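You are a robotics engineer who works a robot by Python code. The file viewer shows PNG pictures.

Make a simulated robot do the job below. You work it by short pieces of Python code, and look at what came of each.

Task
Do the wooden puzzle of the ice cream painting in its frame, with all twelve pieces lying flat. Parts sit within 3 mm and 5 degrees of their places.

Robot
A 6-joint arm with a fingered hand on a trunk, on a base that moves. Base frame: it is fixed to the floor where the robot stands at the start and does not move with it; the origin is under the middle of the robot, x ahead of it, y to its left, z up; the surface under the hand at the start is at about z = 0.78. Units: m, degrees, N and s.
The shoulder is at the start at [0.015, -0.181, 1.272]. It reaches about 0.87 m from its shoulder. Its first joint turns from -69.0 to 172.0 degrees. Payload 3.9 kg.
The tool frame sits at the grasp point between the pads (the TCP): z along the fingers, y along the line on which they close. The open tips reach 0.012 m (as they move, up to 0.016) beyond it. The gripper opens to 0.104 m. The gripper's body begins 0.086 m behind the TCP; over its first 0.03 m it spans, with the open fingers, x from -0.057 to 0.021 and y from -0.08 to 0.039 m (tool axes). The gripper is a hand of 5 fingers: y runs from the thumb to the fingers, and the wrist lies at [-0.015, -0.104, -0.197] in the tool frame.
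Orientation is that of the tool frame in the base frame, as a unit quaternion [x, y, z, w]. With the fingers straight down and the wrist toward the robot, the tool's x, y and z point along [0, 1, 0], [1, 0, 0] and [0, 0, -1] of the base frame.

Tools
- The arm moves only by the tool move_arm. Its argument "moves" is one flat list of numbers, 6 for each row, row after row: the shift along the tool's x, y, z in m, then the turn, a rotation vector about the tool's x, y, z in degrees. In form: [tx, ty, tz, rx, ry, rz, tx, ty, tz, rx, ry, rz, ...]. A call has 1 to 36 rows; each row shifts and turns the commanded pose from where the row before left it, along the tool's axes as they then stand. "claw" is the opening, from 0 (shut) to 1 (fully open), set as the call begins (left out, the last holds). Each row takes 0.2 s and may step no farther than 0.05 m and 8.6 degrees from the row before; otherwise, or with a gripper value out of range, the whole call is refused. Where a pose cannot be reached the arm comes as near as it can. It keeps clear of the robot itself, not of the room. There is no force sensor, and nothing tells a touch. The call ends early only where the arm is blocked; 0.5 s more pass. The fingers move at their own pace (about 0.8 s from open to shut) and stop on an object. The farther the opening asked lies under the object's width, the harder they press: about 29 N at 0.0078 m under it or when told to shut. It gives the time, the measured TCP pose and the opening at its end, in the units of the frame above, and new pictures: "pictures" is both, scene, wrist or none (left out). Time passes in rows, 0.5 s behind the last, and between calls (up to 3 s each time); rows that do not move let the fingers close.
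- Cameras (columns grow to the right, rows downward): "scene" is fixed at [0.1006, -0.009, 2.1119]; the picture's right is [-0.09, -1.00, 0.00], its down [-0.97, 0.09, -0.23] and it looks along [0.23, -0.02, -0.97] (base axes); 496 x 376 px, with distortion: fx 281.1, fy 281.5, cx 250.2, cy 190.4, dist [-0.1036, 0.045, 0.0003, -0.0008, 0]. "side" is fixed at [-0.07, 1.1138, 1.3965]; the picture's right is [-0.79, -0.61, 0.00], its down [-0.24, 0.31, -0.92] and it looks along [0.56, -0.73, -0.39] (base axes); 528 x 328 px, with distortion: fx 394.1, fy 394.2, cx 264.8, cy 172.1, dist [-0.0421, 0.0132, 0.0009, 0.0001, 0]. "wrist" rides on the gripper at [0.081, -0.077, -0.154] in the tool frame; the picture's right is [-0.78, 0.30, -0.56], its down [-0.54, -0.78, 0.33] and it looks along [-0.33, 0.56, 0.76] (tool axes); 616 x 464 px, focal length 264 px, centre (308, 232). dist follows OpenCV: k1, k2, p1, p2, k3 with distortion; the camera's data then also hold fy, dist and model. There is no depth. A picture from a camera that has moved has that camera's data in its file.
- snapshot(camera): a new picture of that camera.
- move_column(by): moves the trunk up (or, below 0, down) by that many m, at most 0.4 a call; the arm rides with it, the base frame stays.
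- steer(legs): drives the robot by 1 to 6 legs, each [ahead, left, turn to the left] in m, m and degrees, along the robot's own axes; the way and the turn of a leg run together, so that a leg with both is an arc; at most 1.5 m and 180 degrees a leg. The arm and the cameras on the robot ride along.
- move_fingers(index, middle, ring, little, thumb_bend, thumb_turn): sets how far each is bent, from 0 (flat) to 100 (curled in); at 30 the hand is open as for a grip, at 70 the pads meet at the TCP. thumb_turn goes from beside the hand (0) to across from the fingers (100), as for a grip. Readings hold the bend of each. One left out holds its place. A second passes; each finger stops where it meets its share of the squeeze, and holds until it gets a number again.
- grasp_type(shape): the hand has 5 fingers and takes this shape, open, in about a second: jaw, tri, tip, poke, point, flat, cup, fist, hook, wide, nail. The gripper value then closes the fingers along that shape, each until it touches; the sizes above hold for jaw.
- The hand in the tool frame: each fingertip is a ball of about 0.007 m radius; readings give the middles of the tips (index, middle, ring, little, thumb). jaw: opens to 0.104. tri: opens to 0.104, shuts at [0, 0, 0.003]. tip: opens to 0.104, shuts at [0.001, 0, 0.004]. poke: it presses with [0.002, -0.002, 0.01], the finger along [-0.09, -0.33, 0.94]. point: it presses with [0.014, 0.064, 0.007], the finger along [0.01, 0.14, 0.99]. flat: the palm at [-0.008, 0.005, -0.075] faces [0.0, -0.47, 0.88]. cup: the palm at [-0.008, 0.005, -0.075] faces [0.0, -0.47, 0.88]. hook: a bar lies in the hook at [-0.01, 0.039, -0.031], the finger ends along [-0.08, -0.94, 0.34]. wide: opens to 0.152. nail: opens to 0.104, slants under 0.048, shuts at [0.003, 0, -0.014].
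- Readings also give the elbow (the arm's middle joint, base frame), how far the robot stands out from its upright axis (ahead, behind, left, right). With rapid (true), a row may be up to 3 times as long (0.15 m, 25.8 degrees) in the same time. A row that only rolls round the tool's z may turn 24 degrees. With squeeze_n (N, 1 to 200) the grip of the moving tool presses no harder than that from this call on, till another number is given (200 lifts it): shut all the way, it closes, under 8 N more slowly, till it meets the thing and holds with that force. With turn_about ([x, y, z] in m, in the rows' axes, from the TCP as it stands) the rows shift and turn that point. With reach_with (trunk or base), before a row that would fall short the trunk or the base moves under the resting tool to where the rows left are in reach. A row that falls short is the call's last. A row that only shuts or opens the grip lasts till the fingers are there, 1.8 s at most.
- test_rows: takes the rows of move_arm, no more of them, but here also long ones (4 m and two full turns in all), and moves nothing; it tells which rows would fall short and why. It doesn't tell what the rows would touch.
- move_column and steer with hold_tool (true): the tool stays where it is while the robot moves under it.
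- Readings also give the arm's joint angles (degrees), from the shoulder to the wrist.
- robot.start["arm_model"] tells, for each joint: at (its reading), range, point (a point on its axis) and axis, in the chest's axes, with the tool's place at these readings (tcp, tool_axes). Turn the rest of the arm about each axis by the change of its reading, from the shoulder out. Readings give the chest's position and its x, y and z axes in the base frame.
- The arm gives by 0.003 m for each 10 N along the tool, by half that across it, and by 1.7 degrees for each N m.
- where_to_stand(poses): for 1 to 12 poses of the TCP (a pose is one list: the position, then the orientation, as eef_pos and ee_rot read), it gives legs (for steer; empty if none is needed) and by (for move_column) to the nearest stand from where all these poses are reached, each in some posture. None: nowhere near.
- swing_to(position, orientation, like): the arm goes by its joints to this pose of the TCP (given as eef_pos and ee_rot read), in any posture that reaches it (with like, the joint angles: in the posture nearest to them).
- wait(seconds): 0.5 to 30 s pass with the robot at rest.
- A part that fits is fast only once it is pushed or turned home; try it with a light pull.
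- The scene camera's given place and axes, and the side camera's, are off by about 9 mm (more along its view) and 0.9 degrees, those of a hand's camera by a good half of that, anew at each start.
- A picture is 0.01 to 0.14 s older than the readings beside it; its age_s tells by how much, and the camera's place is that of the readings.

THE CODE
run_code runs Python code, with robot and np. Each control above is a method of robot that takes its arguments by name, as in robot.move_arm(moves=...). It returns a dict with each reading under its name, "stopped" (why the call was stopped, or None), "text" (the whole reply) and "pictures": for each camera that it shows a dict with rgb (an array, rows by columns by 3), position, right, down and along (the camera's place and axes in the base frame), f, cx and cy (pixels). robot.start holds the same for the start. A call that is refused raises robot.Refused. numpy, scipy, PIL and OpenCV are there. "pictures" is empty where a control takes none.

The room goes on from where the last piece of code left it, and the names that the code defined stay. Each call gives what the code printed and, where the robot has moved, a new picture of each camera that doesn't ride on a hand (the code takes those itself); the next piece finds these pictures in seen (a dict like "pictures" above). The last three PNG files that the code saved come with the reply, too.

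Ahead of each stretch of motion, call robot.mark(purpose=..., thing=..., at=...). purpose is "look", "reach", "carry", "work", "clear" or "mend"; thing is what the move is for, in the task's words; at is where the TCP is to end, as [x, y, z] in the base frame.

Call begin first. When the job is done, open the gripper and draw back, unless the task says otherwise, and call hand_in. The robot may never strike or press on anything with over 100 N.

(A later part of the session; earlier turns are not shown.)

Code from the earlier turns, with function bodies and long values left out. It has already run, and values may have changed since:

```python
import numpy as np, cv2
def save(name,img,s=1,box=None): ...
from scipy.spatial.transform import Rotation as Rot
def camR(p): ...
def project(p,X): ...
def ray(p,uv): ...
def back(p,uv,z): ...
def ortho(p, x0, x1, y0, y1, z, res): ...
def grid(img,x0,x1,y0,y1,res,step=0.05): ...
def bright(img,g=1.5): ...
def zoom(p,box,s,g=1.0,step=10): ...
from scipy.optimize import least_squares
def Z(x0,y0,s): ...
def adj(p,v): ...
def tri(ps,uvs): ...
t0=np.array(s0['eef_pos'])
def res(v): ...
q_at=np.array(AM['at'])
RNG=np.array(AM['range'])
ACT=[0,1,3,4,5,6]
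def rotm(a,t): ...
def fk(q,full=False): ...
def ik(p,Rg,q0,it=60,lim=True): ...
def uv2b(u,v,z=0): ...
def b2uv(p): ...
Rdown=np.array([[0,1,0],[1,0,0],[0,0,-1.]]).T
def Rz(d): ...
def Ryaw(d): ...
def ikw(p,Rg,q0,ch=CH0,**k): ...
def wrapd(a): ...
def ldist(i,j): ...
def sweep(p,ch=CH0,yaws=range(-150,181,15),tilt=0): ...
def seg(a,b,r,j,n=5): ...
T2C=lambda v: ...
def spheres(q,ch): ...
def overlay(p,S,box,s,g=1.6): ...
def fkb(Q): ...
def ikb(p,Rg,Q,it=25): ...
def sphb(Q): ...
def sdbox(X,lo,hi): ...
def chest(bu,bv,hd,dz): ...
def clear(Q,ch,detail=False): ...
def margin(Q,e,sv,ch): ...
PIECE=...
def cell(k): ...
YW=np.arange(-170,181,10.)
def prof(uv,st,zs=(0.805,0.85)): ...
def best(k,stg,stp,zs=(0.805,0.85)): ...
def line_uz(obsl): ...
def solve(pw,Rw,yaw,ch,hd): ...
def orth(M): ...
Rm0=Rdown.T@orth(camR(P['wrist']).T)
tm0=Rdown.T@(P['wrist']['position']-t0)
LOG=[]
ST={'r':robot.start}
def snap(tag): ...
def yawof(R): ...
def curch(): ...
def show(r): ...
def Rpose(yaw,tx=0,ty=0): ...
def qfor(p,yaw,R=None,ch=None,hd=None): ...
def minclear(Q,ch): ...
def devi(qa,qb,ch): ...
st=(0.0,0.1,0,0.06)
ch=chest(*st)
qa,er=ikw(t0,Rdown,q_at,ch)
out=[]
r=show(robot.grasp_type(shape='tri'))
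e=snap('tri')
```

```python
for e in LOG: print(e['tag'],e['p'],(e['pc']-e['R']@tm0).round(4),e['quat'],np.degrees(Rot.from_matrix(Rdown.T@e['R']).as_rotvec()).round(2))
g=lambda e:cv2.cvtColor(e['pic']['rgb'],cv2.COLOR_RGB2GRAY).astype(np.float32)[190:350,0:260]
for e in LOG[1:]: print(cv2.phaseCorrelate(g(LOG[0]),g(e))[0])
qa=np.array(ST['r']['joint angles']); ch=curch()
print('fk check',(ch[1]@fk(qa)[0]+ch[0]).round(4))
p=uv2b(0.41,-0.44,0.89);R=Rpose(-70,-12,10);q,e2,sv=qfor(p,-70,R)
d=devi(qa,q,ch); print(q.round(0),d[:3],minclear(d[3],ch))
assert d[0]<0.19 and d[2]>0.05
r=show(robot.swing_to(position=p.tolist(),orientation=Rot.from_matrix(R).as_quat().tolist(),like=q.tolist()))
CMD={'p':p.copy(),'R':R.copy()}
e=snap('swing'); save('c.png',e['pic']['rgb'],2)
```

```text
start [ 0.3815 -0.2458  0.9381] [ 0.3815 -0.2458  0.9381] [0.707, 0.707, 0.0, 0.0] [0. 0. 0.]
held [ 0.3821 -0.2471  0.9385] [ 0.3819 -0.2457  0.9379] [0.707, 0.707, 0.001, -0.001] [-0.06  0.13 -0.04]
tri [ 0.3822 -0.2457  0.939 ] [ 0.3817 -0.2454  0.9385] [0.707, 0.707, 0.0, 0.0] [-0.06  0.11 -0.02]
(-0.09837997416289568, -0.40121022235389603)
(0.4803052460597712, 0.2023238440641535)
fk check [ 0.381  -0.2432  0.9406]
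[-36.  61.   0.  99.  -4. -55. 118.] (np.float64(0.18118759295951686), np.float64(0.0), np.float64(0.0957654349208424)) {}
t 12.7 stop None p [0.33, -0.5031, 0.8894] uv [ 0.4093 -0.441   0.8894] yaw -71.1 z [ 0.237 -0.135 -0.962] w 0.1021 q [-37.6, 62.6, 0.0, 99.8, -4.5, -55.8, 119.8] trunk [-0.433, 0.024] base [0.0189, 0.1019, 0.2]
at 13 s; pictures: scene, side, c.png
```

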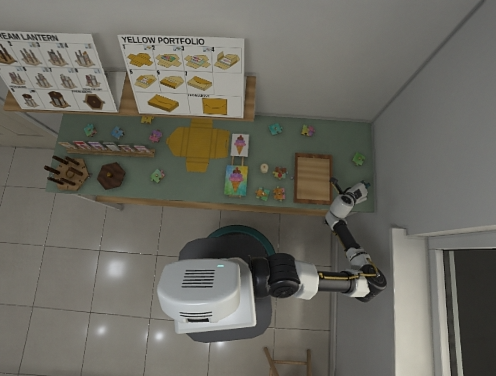

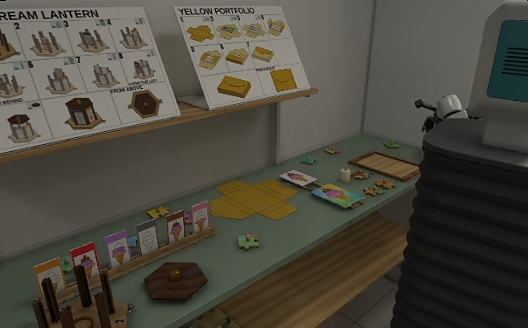

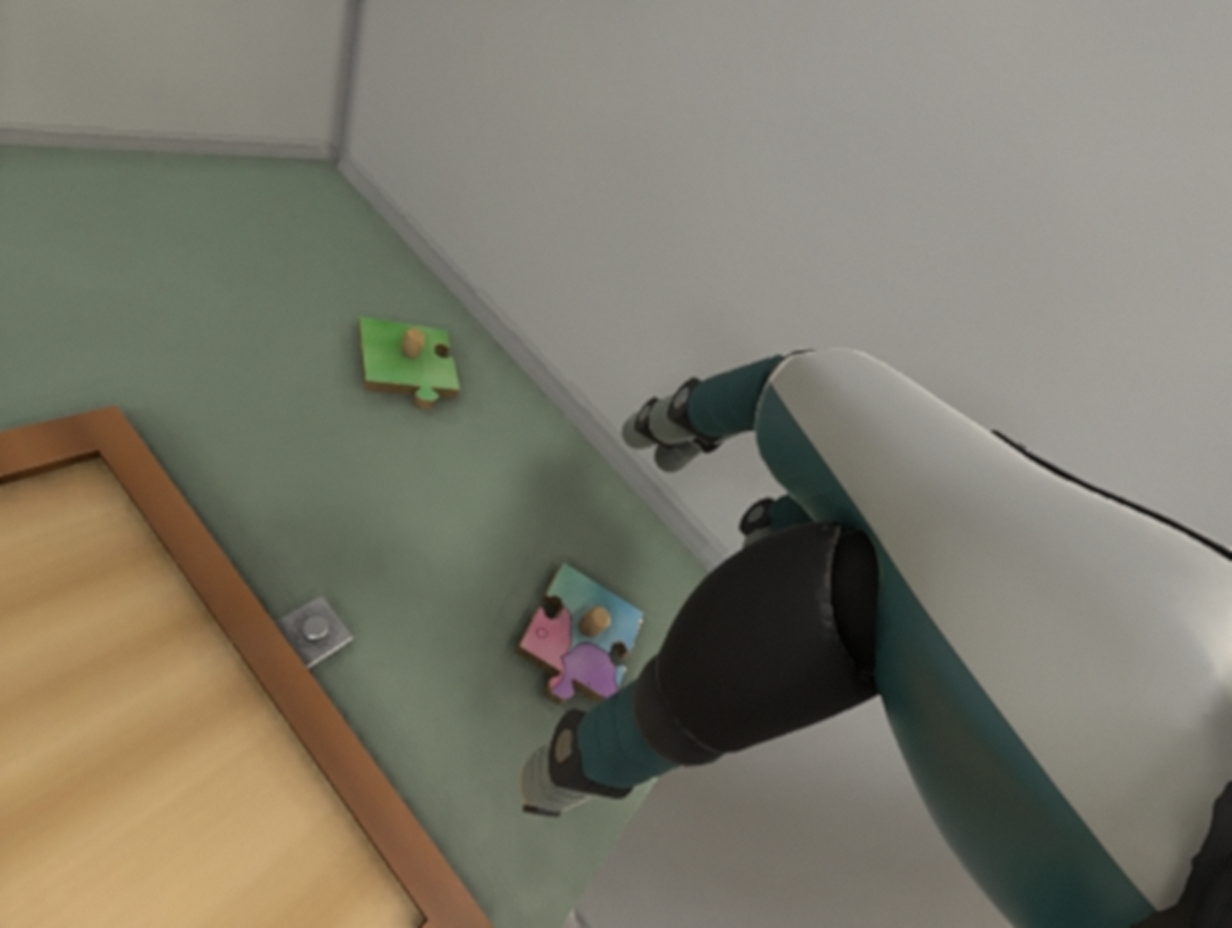

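```python
im=LOG[-1]['pic']['rgb']
save('a.png',np.hstack([zoom(im,(170,145,245,220),10,1.3),zoom(im,(252,278,327,353),10,1.3)]))
save('b.png',zoom(LOG[0]['pic']['rgb'],(105,255,205,350),11,1.0))
for e in LOG[-1:]: print(e['tag'],e['p'],(e['pc']-e['R']@tm0).round(4),CMD['p'].round(4),np.degrees(Rot.from_matrix(CMD['R'].T@e['R']).as_rotvec()).round(2))
print(LOG[0]['pic']['rgb'][285:297,64:80,1])
```

```text
swing [ 0.33   -0.5031  0.8894] [ 0.3316 -0.501   0.8901] [ 0.3309 -0.5022  0.89  ] [-0.04  0.23 -0.17]
[[172 172 172 171 170 169 169 167 165 166 164 161 152 135 116 106]
 [174 175 173 171 171 169 168 167 165 163 154 138 117  97  88  91]
 [176 177 175 173 171 170 169 163 157 142 123 100  83  81  88  92]
 [176 176 175 172 169 168 163 144 121 104  93  86  83  87  96  97]
 [177 176 172 168 162 152 138 112  89  86  90  94  94  95  97 100]
 [176 172 165 154 139 121 109  96  89  93  99 100 101  98 102 102]
 [168 157 144 123 107  98  97  98 100 100  99 102 103 103 103 107]
 [146 128 117 103  94  96 100 104 106 103 104 105 108 108 110 111]
 [112 103 102 101 100 100 103 107 109 108 107 111 112 114 115 115]
 [101  98 101 104 103 105 109 111 112 113 113 115 116 118 118 120]
 [103 103 105 107 107 109 112 116 117 117 118 118 120 121 121 123]
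 [110 107 110 111 112 114 117 120 122 121 121 121 122 122 124 126]]
at 13 s; pictures: a.png, b.png
```

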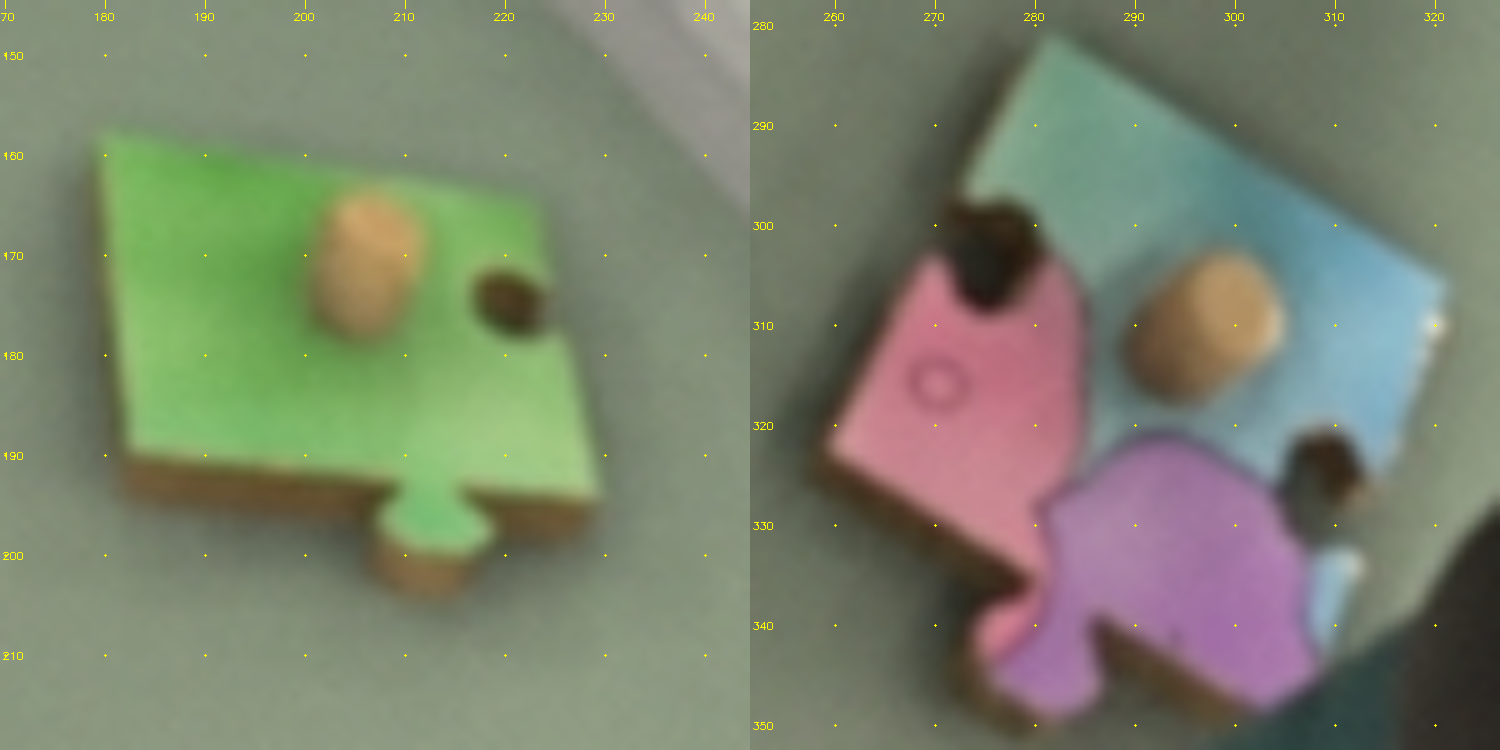

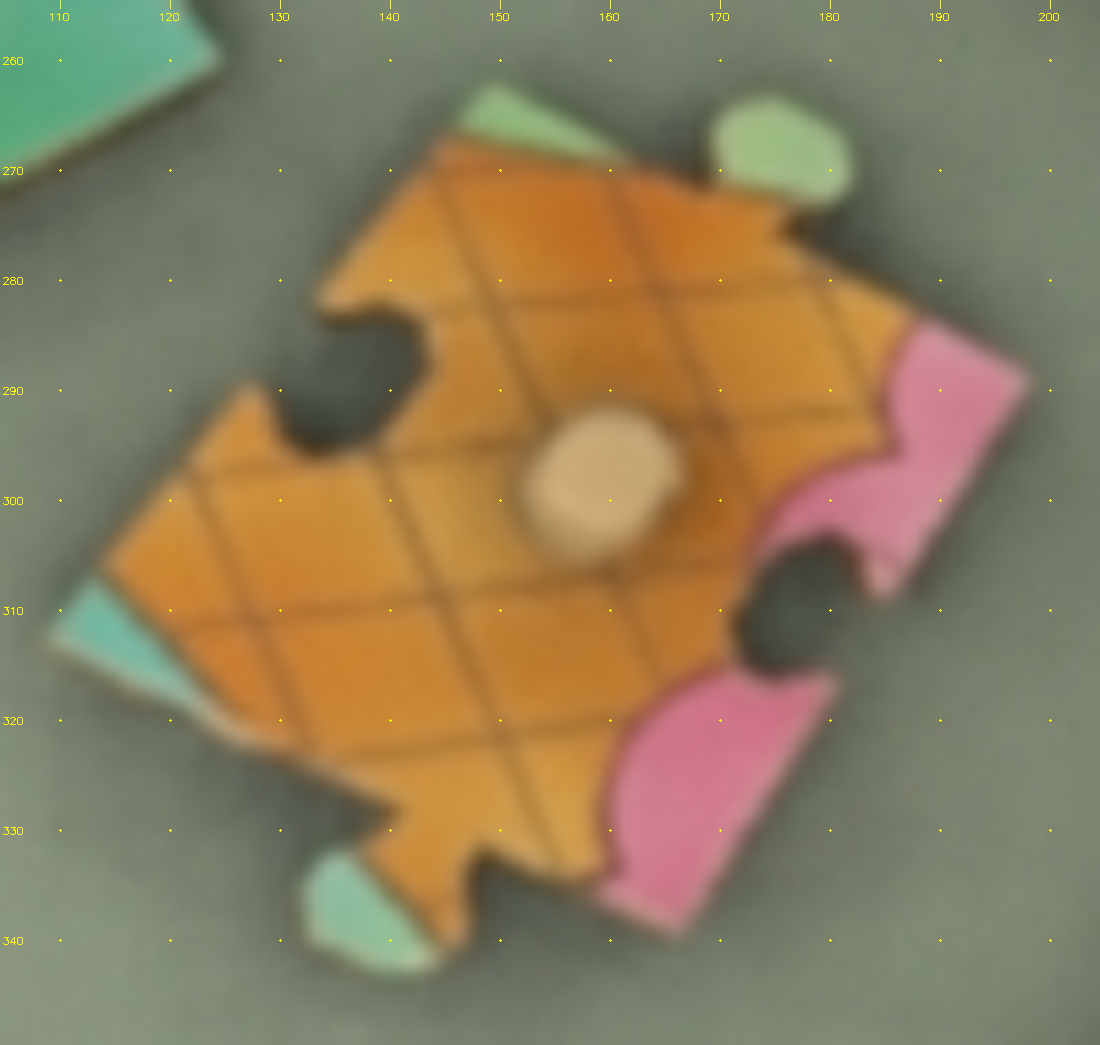

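```python
for i in range(3):
    e=snap('swing%d'%i); print((e['pc']-e['R']@tm0).round(4),np.degrees(Rot.from_matrix(CMD['R'].T@e['R']).as_rotvec()).round(3),e['pic']['age_s'])
g=lambda e:cv2.cvtColor(e['pic']['rgb'],cv2.COLOR_RGB2GRAY).astype(np.float32)[140:360,0:260]
def shift(a,b):
    Wm=np.eye(2,3,dtype=np.float32); cv2.findTransformECC(a,b,Wm,cv2.MOTION_TRANSLATION,(3,100,1e-6),None,1); return Wm[:,2]
for e in LOG[-3:]: print(shift(g(LOG[-4]),g(e)),np.std(g(e)-g(LOG[-1])))
for e in LOG[1:3]: print(shift(g(LOG[0]),g(e)))
r=robot.snapshot(camera='wrist'); print(r['text'],r['taken'])
```

```text
[ 0.3316 -0.501   0.8901] [-0.042  0.234 -0.174] 0.042
[ 0.3316 -0.501   0.8901] [-0.042  0.234 -0.174] 0.042
[ 0.3316 -0.501   0.8901] [-0.042  0.234 -0.174] 0.042
[ 0.00362205 -0.00176896] 1.1940051
[-0.00732978  0.00193342] 1.2046505
[-0.00770011 -0.00128985] 0.0
[-0.05122606 -0.43956336]
[0.44183347 0.14075108]
taken
at 13 s; pictures: none, as the robot has not moved
```

```python
from scipy.ndimage import map_coordinates
from scipy.special import ndtr
LOG=[e for e in LOG if e['tag'] not in('swing0','swing1','swing2')]
def snap(tag,n=3,mask=None):
    ims=[]
    for i in range(n):
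        p=robot.snapshot(camera='wrist')['pictures']['wrist']; ims.append(p['rgb'].astype(np.float32))
    rr=ST['r']; Rc=orth(camR(p).T); Rt=Rc@Rm0.T
    e=dict(tag=tag,pic=p,im=np.mean(ims[1:] if n>2 else ims,0),Rc=Rc,pc=np.array(p['position']),R=Rt,pe=np.array(rr['eef_pos']),quat=rr['ee_rot'],tips=np.array(rr['fingertips']),q=np.array(rr['joint angles']),w=rr['gripper_width'],base=rr['robot x, y, heading'],cmd=dict(CMD),pert=np.zeros(6),mask=mask)
    e['p']=e['pc']-Rt@tm0
    LOG.append(e); return e
for e in LOG: e['im']=e['pic']['rgb'].astype(np.float32); e['pert']=np.zeros(6); e['pe']=e['p']; e['p']=e['pc']-e['R']@tm0
def polymask(*polys,dil=3):
    m=np.zeros((464,616),np.uint8)
    for p in polys: cv2.fillPoly(m,[np.array(p,np.int32)],1)
    return cv2.dilate(m,np.ones((2*dil+1,2*dil+1),np.uint8))>0
PALM=[(378,185),(400,173),(430,173),(616,275),(616,464),(505,464),(460,410),(438,345),(410,260),(378,225)]
MOPEN=polymask(PALM,[(390,176),(338,190),(310,210),(312,224),(330,238),(350,248),(372,250),(370,275),(410,262)],[(425,260),(385,262),(345,290),(328,326),(290,354),(280,356),(260,385),(261,408),(285,409),(316,398),(340,385),(370,378),(440,348)])
for e in LOG: e['mask']=MOPEN
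CAL=np.zeros(7)
def cam(e,cal=None,pert=None):
    cal=CAL if cal is None else cal; pert=e['pert'] if pert is None else pert
    Rp=Rot.from_rotvec(pert[3:]).as_matrix()
    pc=e['p']+pert[:3]+Rp@e['R']@(tm0+cal[:3]); Rc=Rp@e['R']@Rot.from_rotvec(cal[3:6]).as_matrix()@Rm0
    return pc,Rc,264.5*(1+cal[6])
def prj(c,X):
    x=(X-c[0])@c[1]; return np.stack([c[2]*x[...,0]/x[...,2]+307.5,c[2]*x[...,1]/x[...,2]+231.5],-1)
def bk(c,uv,z):
    uv=np.asarray(uv,float).reshape(-1,2); d=np.c_[(uv[:,0]-307.5)/c[2],(uv[:,1]-231.5)/c[2],np.ones(len(uv))]@c[1].T
    return c[0]+d*((z-c[0][2])/d[:,2])[:,None]
JT={'00':(0,0,1,-1),'01':(1,1,-1,1),'02':(0,-1,1,0),'10':(-1,0,-1,1),'11':(1,-1,1,-1),'12':(-1,1,-1,0),'20':(1,0,1,-1),'21':(-1,1,-1,1),'22':(1,-1,1,0),'30':(-1,0,0,1),'31':(1,-1,0,-1),'32':(-1,1,0,0)}
NRM=np.array([[1,0],[0,1],[-1,0],[0,-1.]])   # top,left,bottom,right in (up,left)
G=dict(zp=0.788,s=0.0277,h=0.008,zf=0.793,ia=0.1135,ib=0.085,oa=0.128,ob=0.095,hc=0.008,hf=0.012)
JOFF={}  # (piece,side)-> joint centre along the tangent
def piece_samples(k,step=0.0015):
    out=[]
    for i in range(4):
        for t in np.arange(-0.0247,0.0248,step):
            if JT[k][i]!=0:
                if (k,i) in JOFF:
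                    if abs(t-JOFF[k,i])<0.0085: continue
                elif abs(t)<0.0125: continue
            out.append((i,t))
    return np.array(out)
def piece_pts(sm,s):
    N=NRM[sm[:,0].astype(int)]; T=np.c_[-N[:,1],N[:,0]]
    return np.c_[N*s+T*sm[:,1:2],np.zeros(len(sm))],np.c_[N,np.zeros(len(sm))]
def frame_samples(step=0.003):
    out=[]
    for o in(0,1):
        for i in range(4):
            L=[0.085,0.113][i%2]+(0.010 if o else 0)-0.004
            for t in np.arange(-L,L,step):
                if i==0 and not o and abs(t)<0.014: continue
                if i%2 and o and abs(t)<0.016: continue
                out.append((i,t,o))
    return np.array(out)
def frame_pts(sm,g):
    i=sm[:,0].astype(int);o=sm[:,2]>0;N=NRM[i];T=np.c_[-N[:,1],N[:,0]]
    d=np.where(o,np.where(i%2,g['ob'],g['oa']),np.where(i%2,g['ib'],g['ia']))
    return np.c_[N*d[:,None]+T*sm[:,1:2],np.zeros(len(sm))],np.c_[N*np.where(o,1,-1)[:,None],np.zeros(len(sm))]
def xf(pose,z): return Rz(np.degrees(pose[2])),np.array([pose[0],pose[1],z])
SIG=0.95
def measure(e,c,X,N,h,rng,up=np.array([0,0,1.]),mask=None,side=(85,62,36),extra=None):
    T=np.cross(up,N); u=prj(c,X); t=prj(c,X+T*1e-3)-u; t/=np.linalg.norm(t,axis=1)[:,None]
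    n=np.c_[-t[:,1],t[:,0]]; sg=np.sign(((prj(c,X+N*1e-3)-u)*n).sum(1)); n*=sg[:,None]
    w=((prj(c,X-up*np.reshape(h,(-1,1)))-u)*n).sum(1)
    mask=e['mask'] if mask is None else mask
    ds=np.arange(-rng,rng+.01,0.1); out=np.zeros((len(X),2)); ok=np.zeros(len(X),bool); wt=np.zeros(len(X))
    front=((X-c[0])@c[1])[:,2]>0.05
    for j in range(len(X)):
        if not front[j] or not(5<u[j,0]<610 and 5<u[j,1]<458) or mask[int(u[j,1]),int(u[j,0])]: continue
        if extra is not None and not extra[j]: continue
        three=0.3<w[j]<rng+4.0
        s=np.arange(-rng-2,rng+2+(w[j] if three else 0)+.01,0.5)
        pts=u[j]+s[:,None,None]*n[j]+np.array([-.8,0,.8])[None,:,None]*t[j]
        pr=np.stack([map_coordinates(e['im'][...,ch],[pts[...,1],pts[...,0]],order=1,mode='nearest').mean(1) for ch in range(3)],-1)
        a=ndtr((s[None]-ds[:,None])/SIG)
        if three:
            b=ndtr((s[None]-ds[:,None]-w[j])/SIG); Bm=np.stack([1-a,a-b,b],-1); lam=np.array([1e-6,0.35,1e-6])
        else: Bm=np.stack([1-a,a],-1); lam=np.array([1e-6,1e-6])
        pri=np.zeros((len(lam),3)); 
        if three: pri[1]=side
        co=np.linalg.solve(Bm.transpose(0,2,1)@Bm+np.diag(lam),Bm.transpose(0,2,1)@pr+lam[:,None]*pri)
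        r=((Bm@co-pr)**2).sum((1,2))+(lam[None,:,None]*(co-pri)**2).sum((1,2)); i=r.argmin()
        if i==0 or i==len(ds)-1: continue
        d=ds[i]+0.05*(r[i-1]-r[i+1])/(r[i-1]-2*r[i]+r[i+1]+1e-9)
        con=np.linalg.norm(co[i,0]-co[i,1]); rms=np.sqrt(r[i]/len(s))
        if con<14: continue
        out[j]=u[j]+d*n[j]; ok[j]=True; wt[j]=1/np.sqrt(0.15**2+(2.5*rms/con)**2+(0.15**2 if three and w[j]<2.5 else 0))
    return dict(u=out[ok],n=n[ok],wt=wt[ok],ok=ok,w=w[ok])
def draw(e,c,Xs,box=None,s=3,ms=(),g=1.2):
    if box is None:
        u=np.vstack([prj(c,X) for X in Xs]); box=(max(0,int(u[:,0].min())-12),max(0,int(u[:,1].min())-12),min(616,int(u[:,0].max())+12),min(464,int(u[:,1].max())+12))
    im=zoom(e['im'].clip(0,255).astype(np.uint8),box,s,g,10000)
    f=lambda p:(int(((p[0]-box[0]+.5)*s-.5)*16),int(((p[1]-box[1]+.5)*s-.5)*16))
    for X in Xs:
        for p in prj(c,X):
            if np.abs(p).max()<2000: cv2.circle(im,f(p),16,(255,0,0),-1,cv2.LINE_AA,4)
    for m in ms:
        for p in m['u']: cv2.circle(im,f(p),12,(0,255,255),-1,cv2.LINE_AA,4)
    return im
def from_corners(c,uvs,z):   # corners in order TL,BL,BR,TR
    X=bk(c,uvs,z)[:,:2]; up=(X[0]-X[1]+X[3]-X[2]); lf=(X[0]-X[3]+X[1]-X[2]); d=up+np.array([lf[1],-lf[0]])
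    return np.array([*X.mean(0),np.arctan2(d[1],d[0])]),np.linalg.norm(X-np.roll(X,1,0),axis=1)
E0,E3=LOG[0],LOG[3]
POSE={}
for k,e,uv in[('21',E0,[(198,289),(149.5,262.3),(109.3,312.3),(166.3,339.5)]),('31',E0,[(13.5,242.5),(57,296),(124.5,259.5),(88,213.5)]),('01',E0,[(229,255),(255,227),(225,198),(194,223)]),
  ('32',E0,[(274.5,123.5),(303,139.7),(305,119),(280,102)][::1]),('30',E3,[(223.3,165),(179.5,157.8),(182.5,189.7),(229.5,194)]),('10',E3,[(321.3,306),(282,281),(259.3,322.3),(304,349)])]:
    POSE[k],L=from_corners(cam(e),uv,0.788); print(k,POSE[k][:2].round(4),np.degrees(POSE[k][2]).round(1),L.round(4))
print(bk(cam(E0),[(308.5,222.5),(219,368),(334.5,443)],0.793).round(4),bk(cam(E3),[(50,226),(212.5,459)],0.793).round(4))
print(bk(cam(E0),[(307.5,209),(194,381)],0.793).round(4),bk(cam(E3),[(58.5,203)],0.793).round(4))
```

```text
21 [ 0.3544 -0.1738] -92.1 [0.055  0.0549 0.0545 0.0552]
31 [ 0.361  -0.0914] 65.4 [0.0544 0.0555 0.0548 0.055 ]
01 [ 0.4642 -0.1932] 166.5 [0.0545 0.0535 0.0531 0.0535]
32 [ 0.7032 -0.1944] 103.8 [0.0548 0.0563 0.051  0.0531]
30 [ 0.5072 -0.6013] -127.7 [0.0536 0.055  0.0547 0.0552]
10 [ 0.3136 -0.5391] -169.3 [0.0548 0.0541 0.0553 0.0526]
[[ 0.538  -0.2927  0.793 ]
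 [ 0.3201 -0.2588  0.793 ]
 [ 0.2942 -0.4242  0.793 ]] [[ 0.5186 -0.443   0.793 ]
 [ 0.2997 -0.4084  0.793 ]]
[[ 0.5584 -0.283   0.793 ]
 [ 0.3026 -0.2415  0.793 ]] [[ 0.5371 -0.4601  0.793 ]]
at 13 s; pictures: none, as the robot has not moved
```

```python
POSE['32'][2]+=np.pi/2
POSE['F']=np.array([0.4285,-0.354,np.radians(-9.3)])
CO=np.array([[1,1],[-1,1],[-1,-1],[1,-1.]])
cobs=[(E0,'21',[0,1,2,3],[(198,289),(149.5,262.3),(109.3,312.3),(166.3,339.5)]),(E0,'31',[0,1,2,3],[(13.5,242.5),(57,296),(124.5,259.5),(88,213.5)]),(E0,'01',[0,1,2,3],[(229,255),(255,227),(225,198),(194,223)]),
(E3,'30',[0,1,2,3],[(223.3,165),(179.5,157.8),(182.5,189.7),(229.5,194)]),(E3,'10',[0,1,2,3],[(321.3,306),(282,281),(259.3,322.3),(304,349)]),(E0,'10',[1,2],[(417.5,432),(390.5,430.5)]),
(E0,'Fi',[0,1,2],[(308.5,222.5),(219,368),(334.5,443)]),(E3,'Fi',[3,2],[(50,226),(212.5,459)]),(E0,'Fo',[0,1],[(307.5,209),(194,381)]),(E3,'Fo',[3],[(58.5,203)])]
ks=['21','31','01','30','10','F']; gk=['zp','s','zf','ia','ib','oa','ob']
def res(v):
    cal=np.r_[v[:6],0]; g=dict(zip(gk,v[6:13])); ps=dict(zip(ks,v[13:].reshape(-1,3))); r=[]
    for e,k,idx,uv in cobs:
        dm={'Fi':[g['ia'],g['ib']],'Fo':[g['oa'],g['ob']]}.get(k,[g['s'],g['s']]); R,t=xf(ps[k[0] if k[0]=='F' else k],g['zf'] if k[0]=='F' else g['zp'])
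        r+=list((prj(cam(e,cal),np.c_[CO[idx]*dm,np.zeros(len(idx))]@R.T+t)-uv).ravel()/0.7)
    r+=list(cal[:3]/0.005)+list(cal[3:6]/0.008)+[(g['zp']-0.788)/0.003,(g['zf']-g['zp']-0.004)/0.002]
    return np.array(r)
sol=least_squares(res,np.r_[np.zeros(6),[G[k] for k in gk],np.ravel([POSE[k] for k in ks])],x_scale=1e-3)
print(sol.x[:3]*1000,np.degrees(sol.x[3:6]),dict(zip(gk,sol.x[6:13].round(4))),np.abs(sol.fun).max(),np.std(sol.fun))
CAL[:6]=sol.x[:6]; G.update(zip(gk,sol.x[6:13])); POSE.update(zip(ks,sol.x[13:].reshape(-1,3)))
POSE['32']=from_corners(cam(E0),[(303,139.7),(305,119),(280,102),(274.5,123.5)],G['zp'])[0]
print({k:(v[:2].round(4).tolist(),round(np.degrees(v[2]),1)) for k,v in POSE.items()})
```

```text
[-1.33505575  6.92431629  6.77886331] [-0.41669461 -0.05011204 -0.23864174] {'zp': np.float64(0.7906), 's': np.float64(0.0265), 'zf': np.float64(0.7958), 'ia': np.float64(0.1074), 'ib': np.float64(0.081), 'oa': np.float64(0.127), 'ob': np.float64(0.0944)} 1.7923916124418937 0.625595690858123
{'21': ([0.362, -0.1749], np.float64(-91.9)), '31': ([0.3681, -0.0949], np.float64(65.7)), '01': ([0.4692, -0.1934], np.float64(166.7)), '32': ([0.7039, -0.1938], np.float64(-165.9)), '30': ([0.5067, -0.6052], np.float64(-127.6)), '10': ([0.3178, -0.5446], np.float64(-168.9)), 'F': ([0.4229, -0.3538], np.float64(-8.9))}
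at 13 s; pictures: none, as the robot has not moved
```

```python
FS=frame_samples()
def objpts(k,sm,g,pose):
    if k=='F': X,N=frame_pts(sm,g); R,t=xf(pose,g['zf']); h=np.where(sm[:,2]>0,g['hf'],g['hc'])
    else: X,N=piece_pts(sm,g['s']); R,t=xf(pose,g['zp']); h=np.full(len(sm),g['h'])
    return X@R.T+t,N@R.T,h
def BA(views,gk,rngs=(3,2,1.5),docal=True,sp=0.0005,sr=0.001,verbose=True,pri={}):
    global CAL
    ks=sorted({k for e,l in views for k in l})
    for rng in rngs:
        M=[]
        for vi,(e,l) in enumerate(views):
            for k in l:
                sm=FS if k=='F' else piece_samples(k[:2]); X,N,h=objpts(k,sm,G,POSE[k]); m=measure(e,cam(e),X,N,h,rng,mask=e.get('maskF') if k=='F' else None,side=(70,45,25) if k=='F' else (85,62,36))
                if m['ok'].sum(): M.append((vi,k,sm[m['ok']],m))
        n1=7+len(gk); n2=n1+3*len(ks)
        def res(v,split=False):
            cal=v[:7]; g=dict(G); g.update(zip(gk,v[7:n1])); ps=dict(zip(ks,v[n1:n2].reshape(-1,3))); pe=v[n2:].reshape(-1,6); r=[]
            cs=[cam(e,cal,pe[i]) for i,(e,l) in enumerate(views)]
            for vi,k,sm,m in M:
                d=((prj(cs[vi],objpts(k,sm,g,ps[k])[0])-m['u'])*m['n']).sum(1); r.append(d if split else d*m['wt']*0.6)
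            if split: return r
            r+=[cal[:3]/0.006,cal[3:6]/0.009,[cal[6]/0.002]] if docal else [(cal-CAL)/1e-6]
            r+=[(pe/np.array([sp]*3+[sr]*3)).ravel(),[(g[k]-m_)/s_ for k,(m_,s_) in pri.items()]]
            return np.concatenate(r)
        nd=sum(len(m[2]) for m in M)
        def rr(v):
            r=res(v); x=r[:nd]; r[:nd]=np.sign(x)*np.sqrt(np.log1p(x*x)); return r
        v0=np.r_[CAL,[G[k] for k in gk],np.ravel([POSE[k] for k in ks]),np.ravel([e['pert'] for e,l in views])]
        sol=least_squares(rr,v0,x_scale=1e-3,max_nfev=25); v=sol.x
        CAL=v[:7].copy(); G.update(zip(gk,v[7:n1])); POSE.update(zip(ks,v[n1:n2].reshape(-1,3).copy()))
        for (e,l),pe in zip(views,v[n2:].reshape(-1,6)): e['pert']=pe.copy()
    sd=np.sqrt(np.diag(np.linalg.pinv(sol.jac.T@sol.jac)))
    if verbose:
        print('cal',(CAL[:3]*1e3).round(2),np.degrees(CAL[3:6]).round(3),CAL[6].round(4),'+-',(sd[:3]*1e3).round(2))
        print({k:'%.2f+-%.2f'%(G[k]*1e3,s*1e3) for k,s in zip(gk,sd[7:n1])})
        for e,l in views: print(e['tag'],(e['pert'][:3]*1e3).round(2),np.degrees(e['pert'][3:]).round(3))
        print([(views[vi][0]['tag'],k,len(d),round(float(np.median(np.abs(d))),2)) for (vi,k,sm,m),d in zip(M,res(v,True))])
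        print({k:(POSE[k][:2].round(4).tolist(),round(float(np.degrees(POSE[k][2])),2)) for k in ks})
    return M
L0=['21','31','01','32','F']
M=BA([(LOG[0],L0),(LOG[1],L0),(LOG[2],L0),(E3,['30','10','F'])],gk,pri={'zp':(0.788,0.003)})
def drawM(M,views,vi,**kw):
    e=views[vi]; return draw(e,cam(e),[objpts(k,sm,G,POSE[k])[0] for v,k,sm,m in M if v==vi],ms=[m for v,k,sm,m in M if v==vi],**kw)
save('a.png',drawM(M,LOG,0,s=4)); save('b.png',drawM(M,LOG,3,s=4))
print('wall',b2uv(bk(cam(E3),[(170,83),(260,185),(351,285),(10,73)],0.78)).round(3))
```

```text
cal [-4.53  4.65  7.31] [-0.581 -0.241 -0.045] 0.0009 +- [1.6  2.48 4.07]
{'zp': '790.12+-2.78', 's': '26.91+-0.35', 'zf': '802.64+-6.00', 'ia': '102.70+-1.26', 'ib': '79.77+-0.97', 'oa': '124.85+-1.53', 'ob': '92.66+-1.16'}
start [0.41 0.33 0.16] [ 0.022 -0.035  0.066]
held [-0.39 -0.35  0.07] [-0.002  0.03  -0.008]
tri [ 0.02  0.07 -0.13] [-0.032  0.021  0.02 ]
swing [-0.03 -0.04 -0.16] [ 0.001 -0.026 -0.076]
[('start', '21', 68, 0.15), ('start', '31', 84, 0.14), ('start', '01', 64, 0.12), ('start', '32', 100, 0.13), ('start', 'F', 283, 0.12), ('held', '21', 68, 0.14), ('held', '31', 84, 0.13), ('held', '01', 64, 0.12), ('held', '32', 100, 0.09), ('held', 'F', 284, 0.13), ('tri', '21', 68, 0.12), ('tri', '31', 84, 0.1), ('tri', '01', 64, 0.09), ('tri', '32', 100, 0.11), ('tri', 'F', 283, 0.15), ('swing', '30', 98, 0.07), ('swing', '10', 69, 0.05), ('swing', 'F', 151, 0.07)]
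{'01': ([0.4685, -0.1982], 166.69), '10': ([0.3126, -0.5438], -168.39), '21': ([0.3609, -0.1787], -91.68), '30': ([0.5012, -0.6049], -127.45), '31': ([0.367, -0.0993], 64.98), '32': ([0.7036, -0.1989], -164.94), 'F': ([0.4189, -0.3545], -9.1)}
wall [[ 0.798 -0.591  0.78 ]
 [ 0.565 -0.587  0.78 ]
 [ 0.374 -0.588  0.78 ]
 [ 0.804 -0.409  0.78 ]]
at 13 s; pictures: a.png, b.png
```

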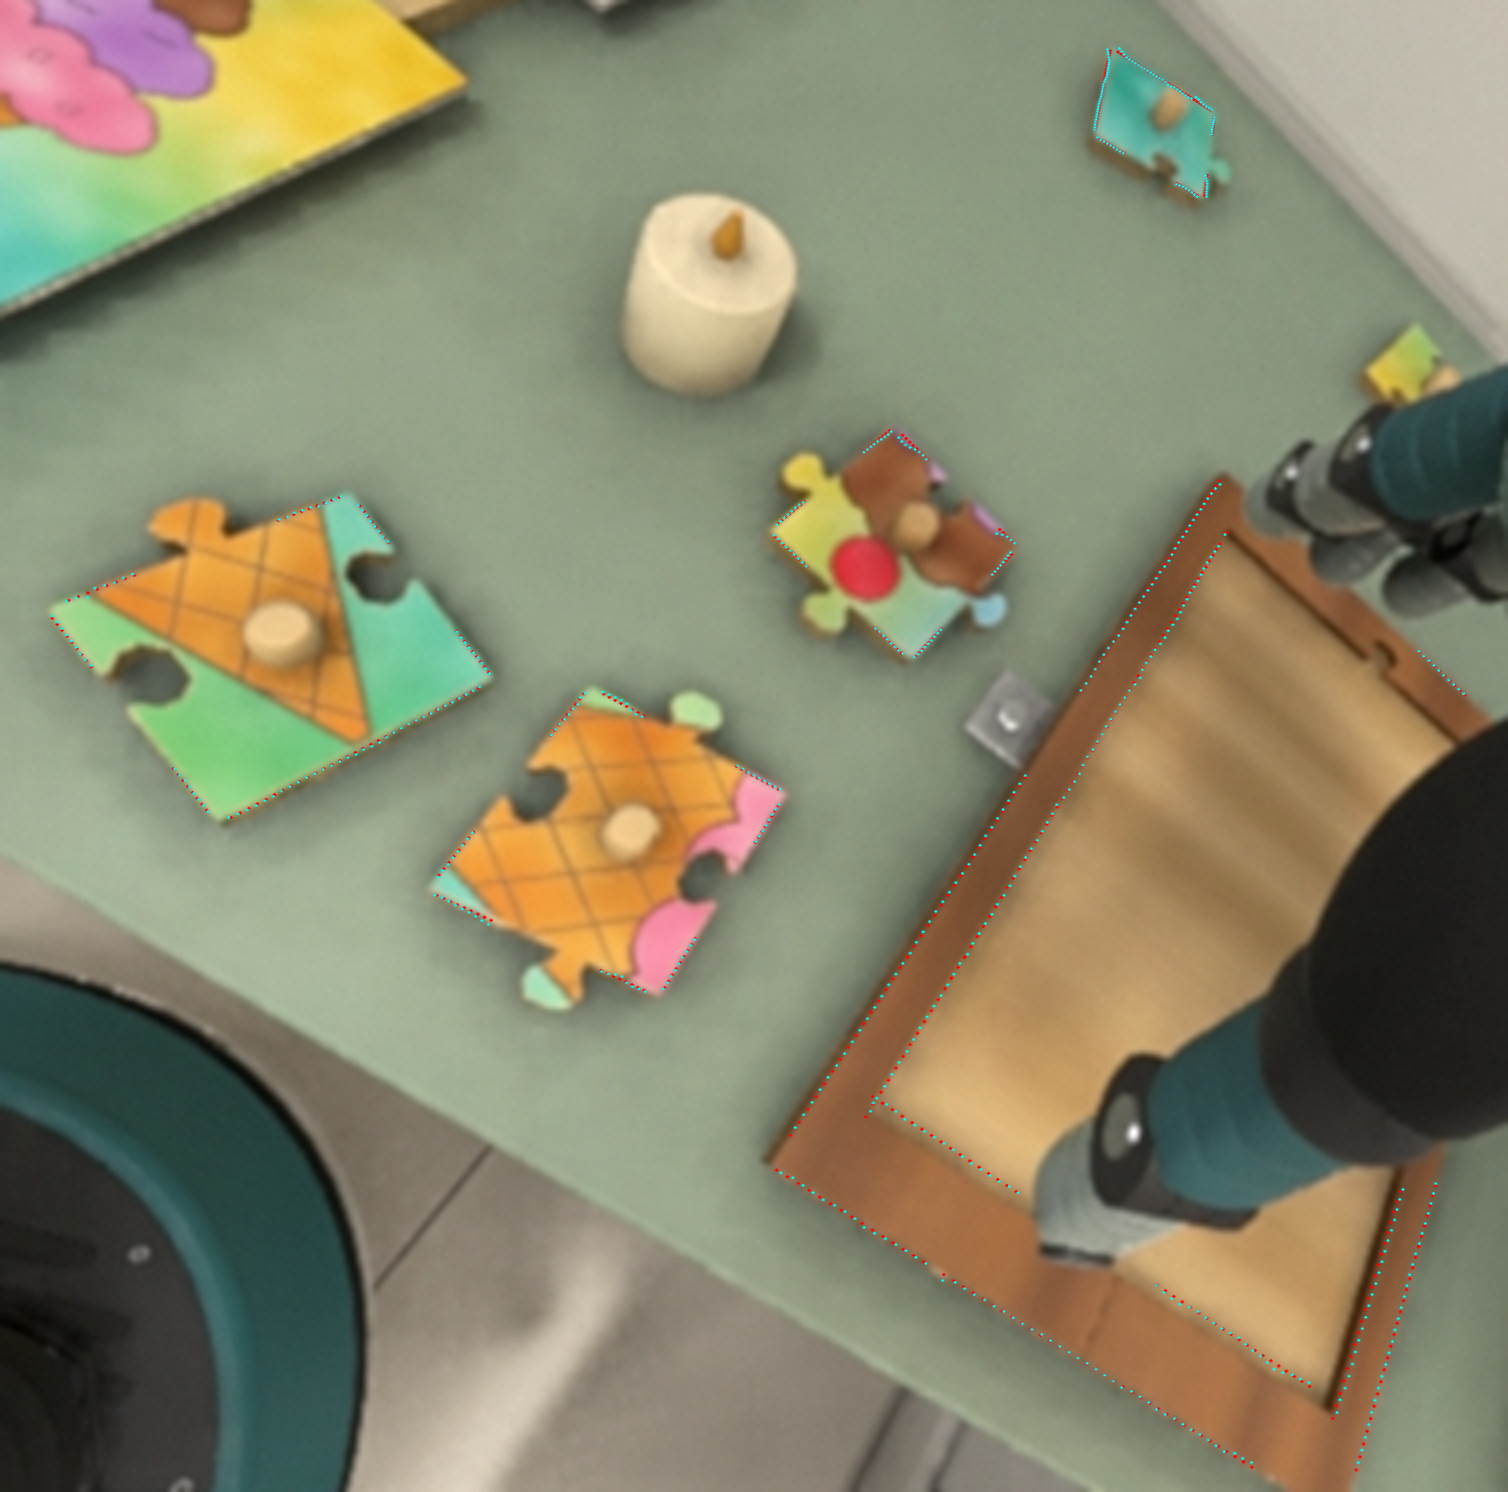

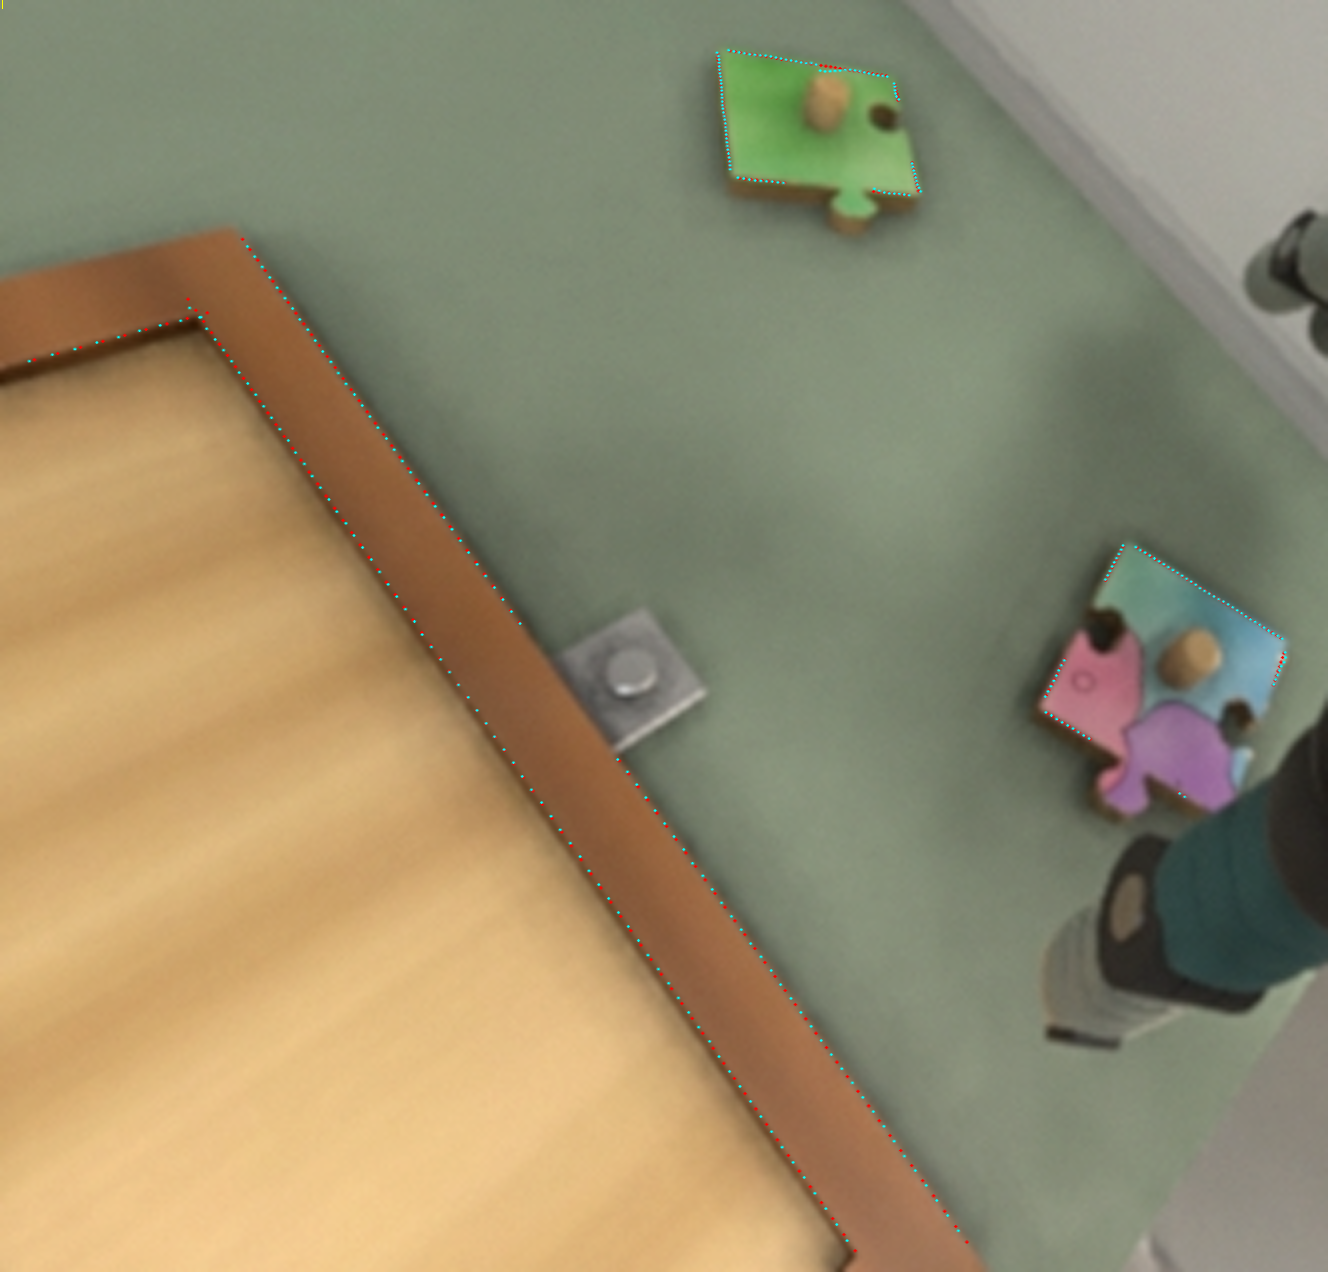

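```python
from scipy.ndimage import gaussian_filter1d
CMD['v']=np.r_[uv2b(0.41,-0.44,0.89),-70,-12,10]
def pathrows(v0,wps,vp=0.04,va=8.0,blend=0.8,ramp=2.0,slow_end=None):
    W=np.array([v0]+[np.r_[w,[0,0]][:6] for w in wps],float)
    L=np.maximum(np.linalg.norm(np.diff(W[:,:3],axis=0),axis=1)/vp,np.linalg.norm(np.diff(W[:,3:],axis=0),axis=1)/va)
    S=np.r_[0,np.cumsum(np.maximum(L,1e-6))]; n=400; s=np.linspace(0,S[-1],n)
    D_=np.stack([np.interp(s,S,W[:,i]) for i in range(6)],1)
    if len(W)>2 and blend>0:
        pad=n-1; E=np.vstack([2*D_[0]-D_[pad:0:-1],D_,2*D_[-1]-D_[-2:-pad-2:-1]])
        D_=gaussian_filter1d(E,blend/2/S[-1]*n,axis=0)[pad:pad+n]; D_[0]=W[0]; D_[-1]=W[-1]
    N=int(np.ceil(S[-1]+ramp)); N=max(N,2)
    k=np.arange(N)+0.5; sp=np.minimum(1,np.minimum(k,N-k)/ramp); ss=np.cumsum(sp)/sp.sum()*S[-1]
    return np.stack([np.interp(ss,s,D_[:,i]) for i in range(6)],1)
def torows(V,p,R):
    rows=[]
    for v in V:
        Rn=Rpose(*v[3:]); rows.append(np.r_[R.T@(v[:3]-p),np.degrees(Rot.from_matrix(R.T@Rn).as_rotvec())]); p,R=v[:3],Rn
    return np.array(rows)
def simulate(V,q0=None,ch=None):
    ch=ch or curch(); q=np.array(ST['r']['joint angles']) if q0 is None else q0; Q=[];E=[]
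    for v in V:
        q,er=ikw(v[:3],Rpose(*v[3:]),q,ch,lim=False); Q.append(q);E.append(er)
    Q=np.array(Q); jm=np.minimum(Q-RNG[:,0],RNG[:,1]-Q)[:,ACT].min()
    return Q,max(E),jm,minclear(Q,ch)
def go(wps,claw=None,dry=False,check=True,**kw):
    mk={k:kw.pop(k) for k in('squeeze_n',) if k in kw}
    V=pathrows(CMD['v'],wps,**kw); rows=torows(V,CMD['p'],CMD['R'])
    if check:
        Q,er,jm,cl=simulate(V); print('rows',len(V),'ikerr %.4f jm %.1f'%(er,jm),cl,'qend',Q[-1].round(0),'maxdq',np.abs(np.diff(Q,axis=0)).max().round(0))
        if dry:
            print(robot.test_rows(moves=rows[:36].ravel().tolist())['text'][:400]); return V
        assert er<2e-3 and jm>0.5
    for i in range(0,len(rows),36):
        a=dict(moves=rows[i:i+36].ravel().round(6).tolist(),**mk)
        if claw is not None and i==0: a['claw']=claw
        r=robot.move_arm(**a)
        if r['stopped']: break
    CMD.update(p=V[-1,:3].copy(),R=Rpose(*V[-1,3:]),v=V[-1].copy())
    show(r); print('  meas-cmd mm',((np.array(r['eef_pos'])-CMD['p'])*1e3).round(1),'deg',np.degrees((Rot.from_quat(r['ee_rot'])*Rot.from_matrix(CMD['R']).inv()).as_rotvec()).round(2))
    return r
go([[0.315,-0.544,0.845,-110]],dry=True)
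r=go([[0.315,-0.544,0.845,-110]],claw=0.36)
print(r['fingertips'])
e=snap('h10'); print((e['p']-CMD['p'])*1e3); save('c.png',zoom(e['pic']['rgb'],(0,0,616,464),2,1.2,50))
```

```text
rows 8 ikerr 0.0000 jm 29.3 {'rightwall': (0.055, 7)} qend [ -0.  44.   0.  74.   8. -86. 104.] maxdq 7.0
every row is in reach
fingertips at the last pose, as now bent (base frame): [[0.303, -0.601, 0.842], [0.286, -0.596, 0.841], [0.294, -0.529, 0.9], [0.284, -0.523, 0.906], [0.336, -0.487, 0.843]]
rows 8 ikerr 0.0000 jm 29.3 {'rightwall': (0.055, 7)} qend [ -0.  44.   0.  74.   8. -86. 104.] maxdq 7.0
t 14.7 stop None p [0.3151, -0.5442, 0.8453] uv [ 0.4014 -0.484   0.8453] yaw -110.0 z [-0.004 -0.001 -1.   ] w 0.038 q [-0.1, 43.5, 0.0, 74.4, 7.8, -86.4, 104.1] trunk [-0.433, 0.024] base [0.0189, 0.1019, 0.2]
  meas-cmd mm [ 0.1 -0.2  0.3] deg [-0.07  0.25 -0.04]
[[0.0091, 0.0267, 0.0039], [-0.0089, 0.0266, 0.0044], [-0.0247, -0.0067, -0.0546], [-0.0373, -0.0094, -0.0618], [0.0003, -0.0266, 0.0032]]
[ 2.10267861  2.06380773 -0.74414155]
at 15 s; pictures: scene, side, c.png
```

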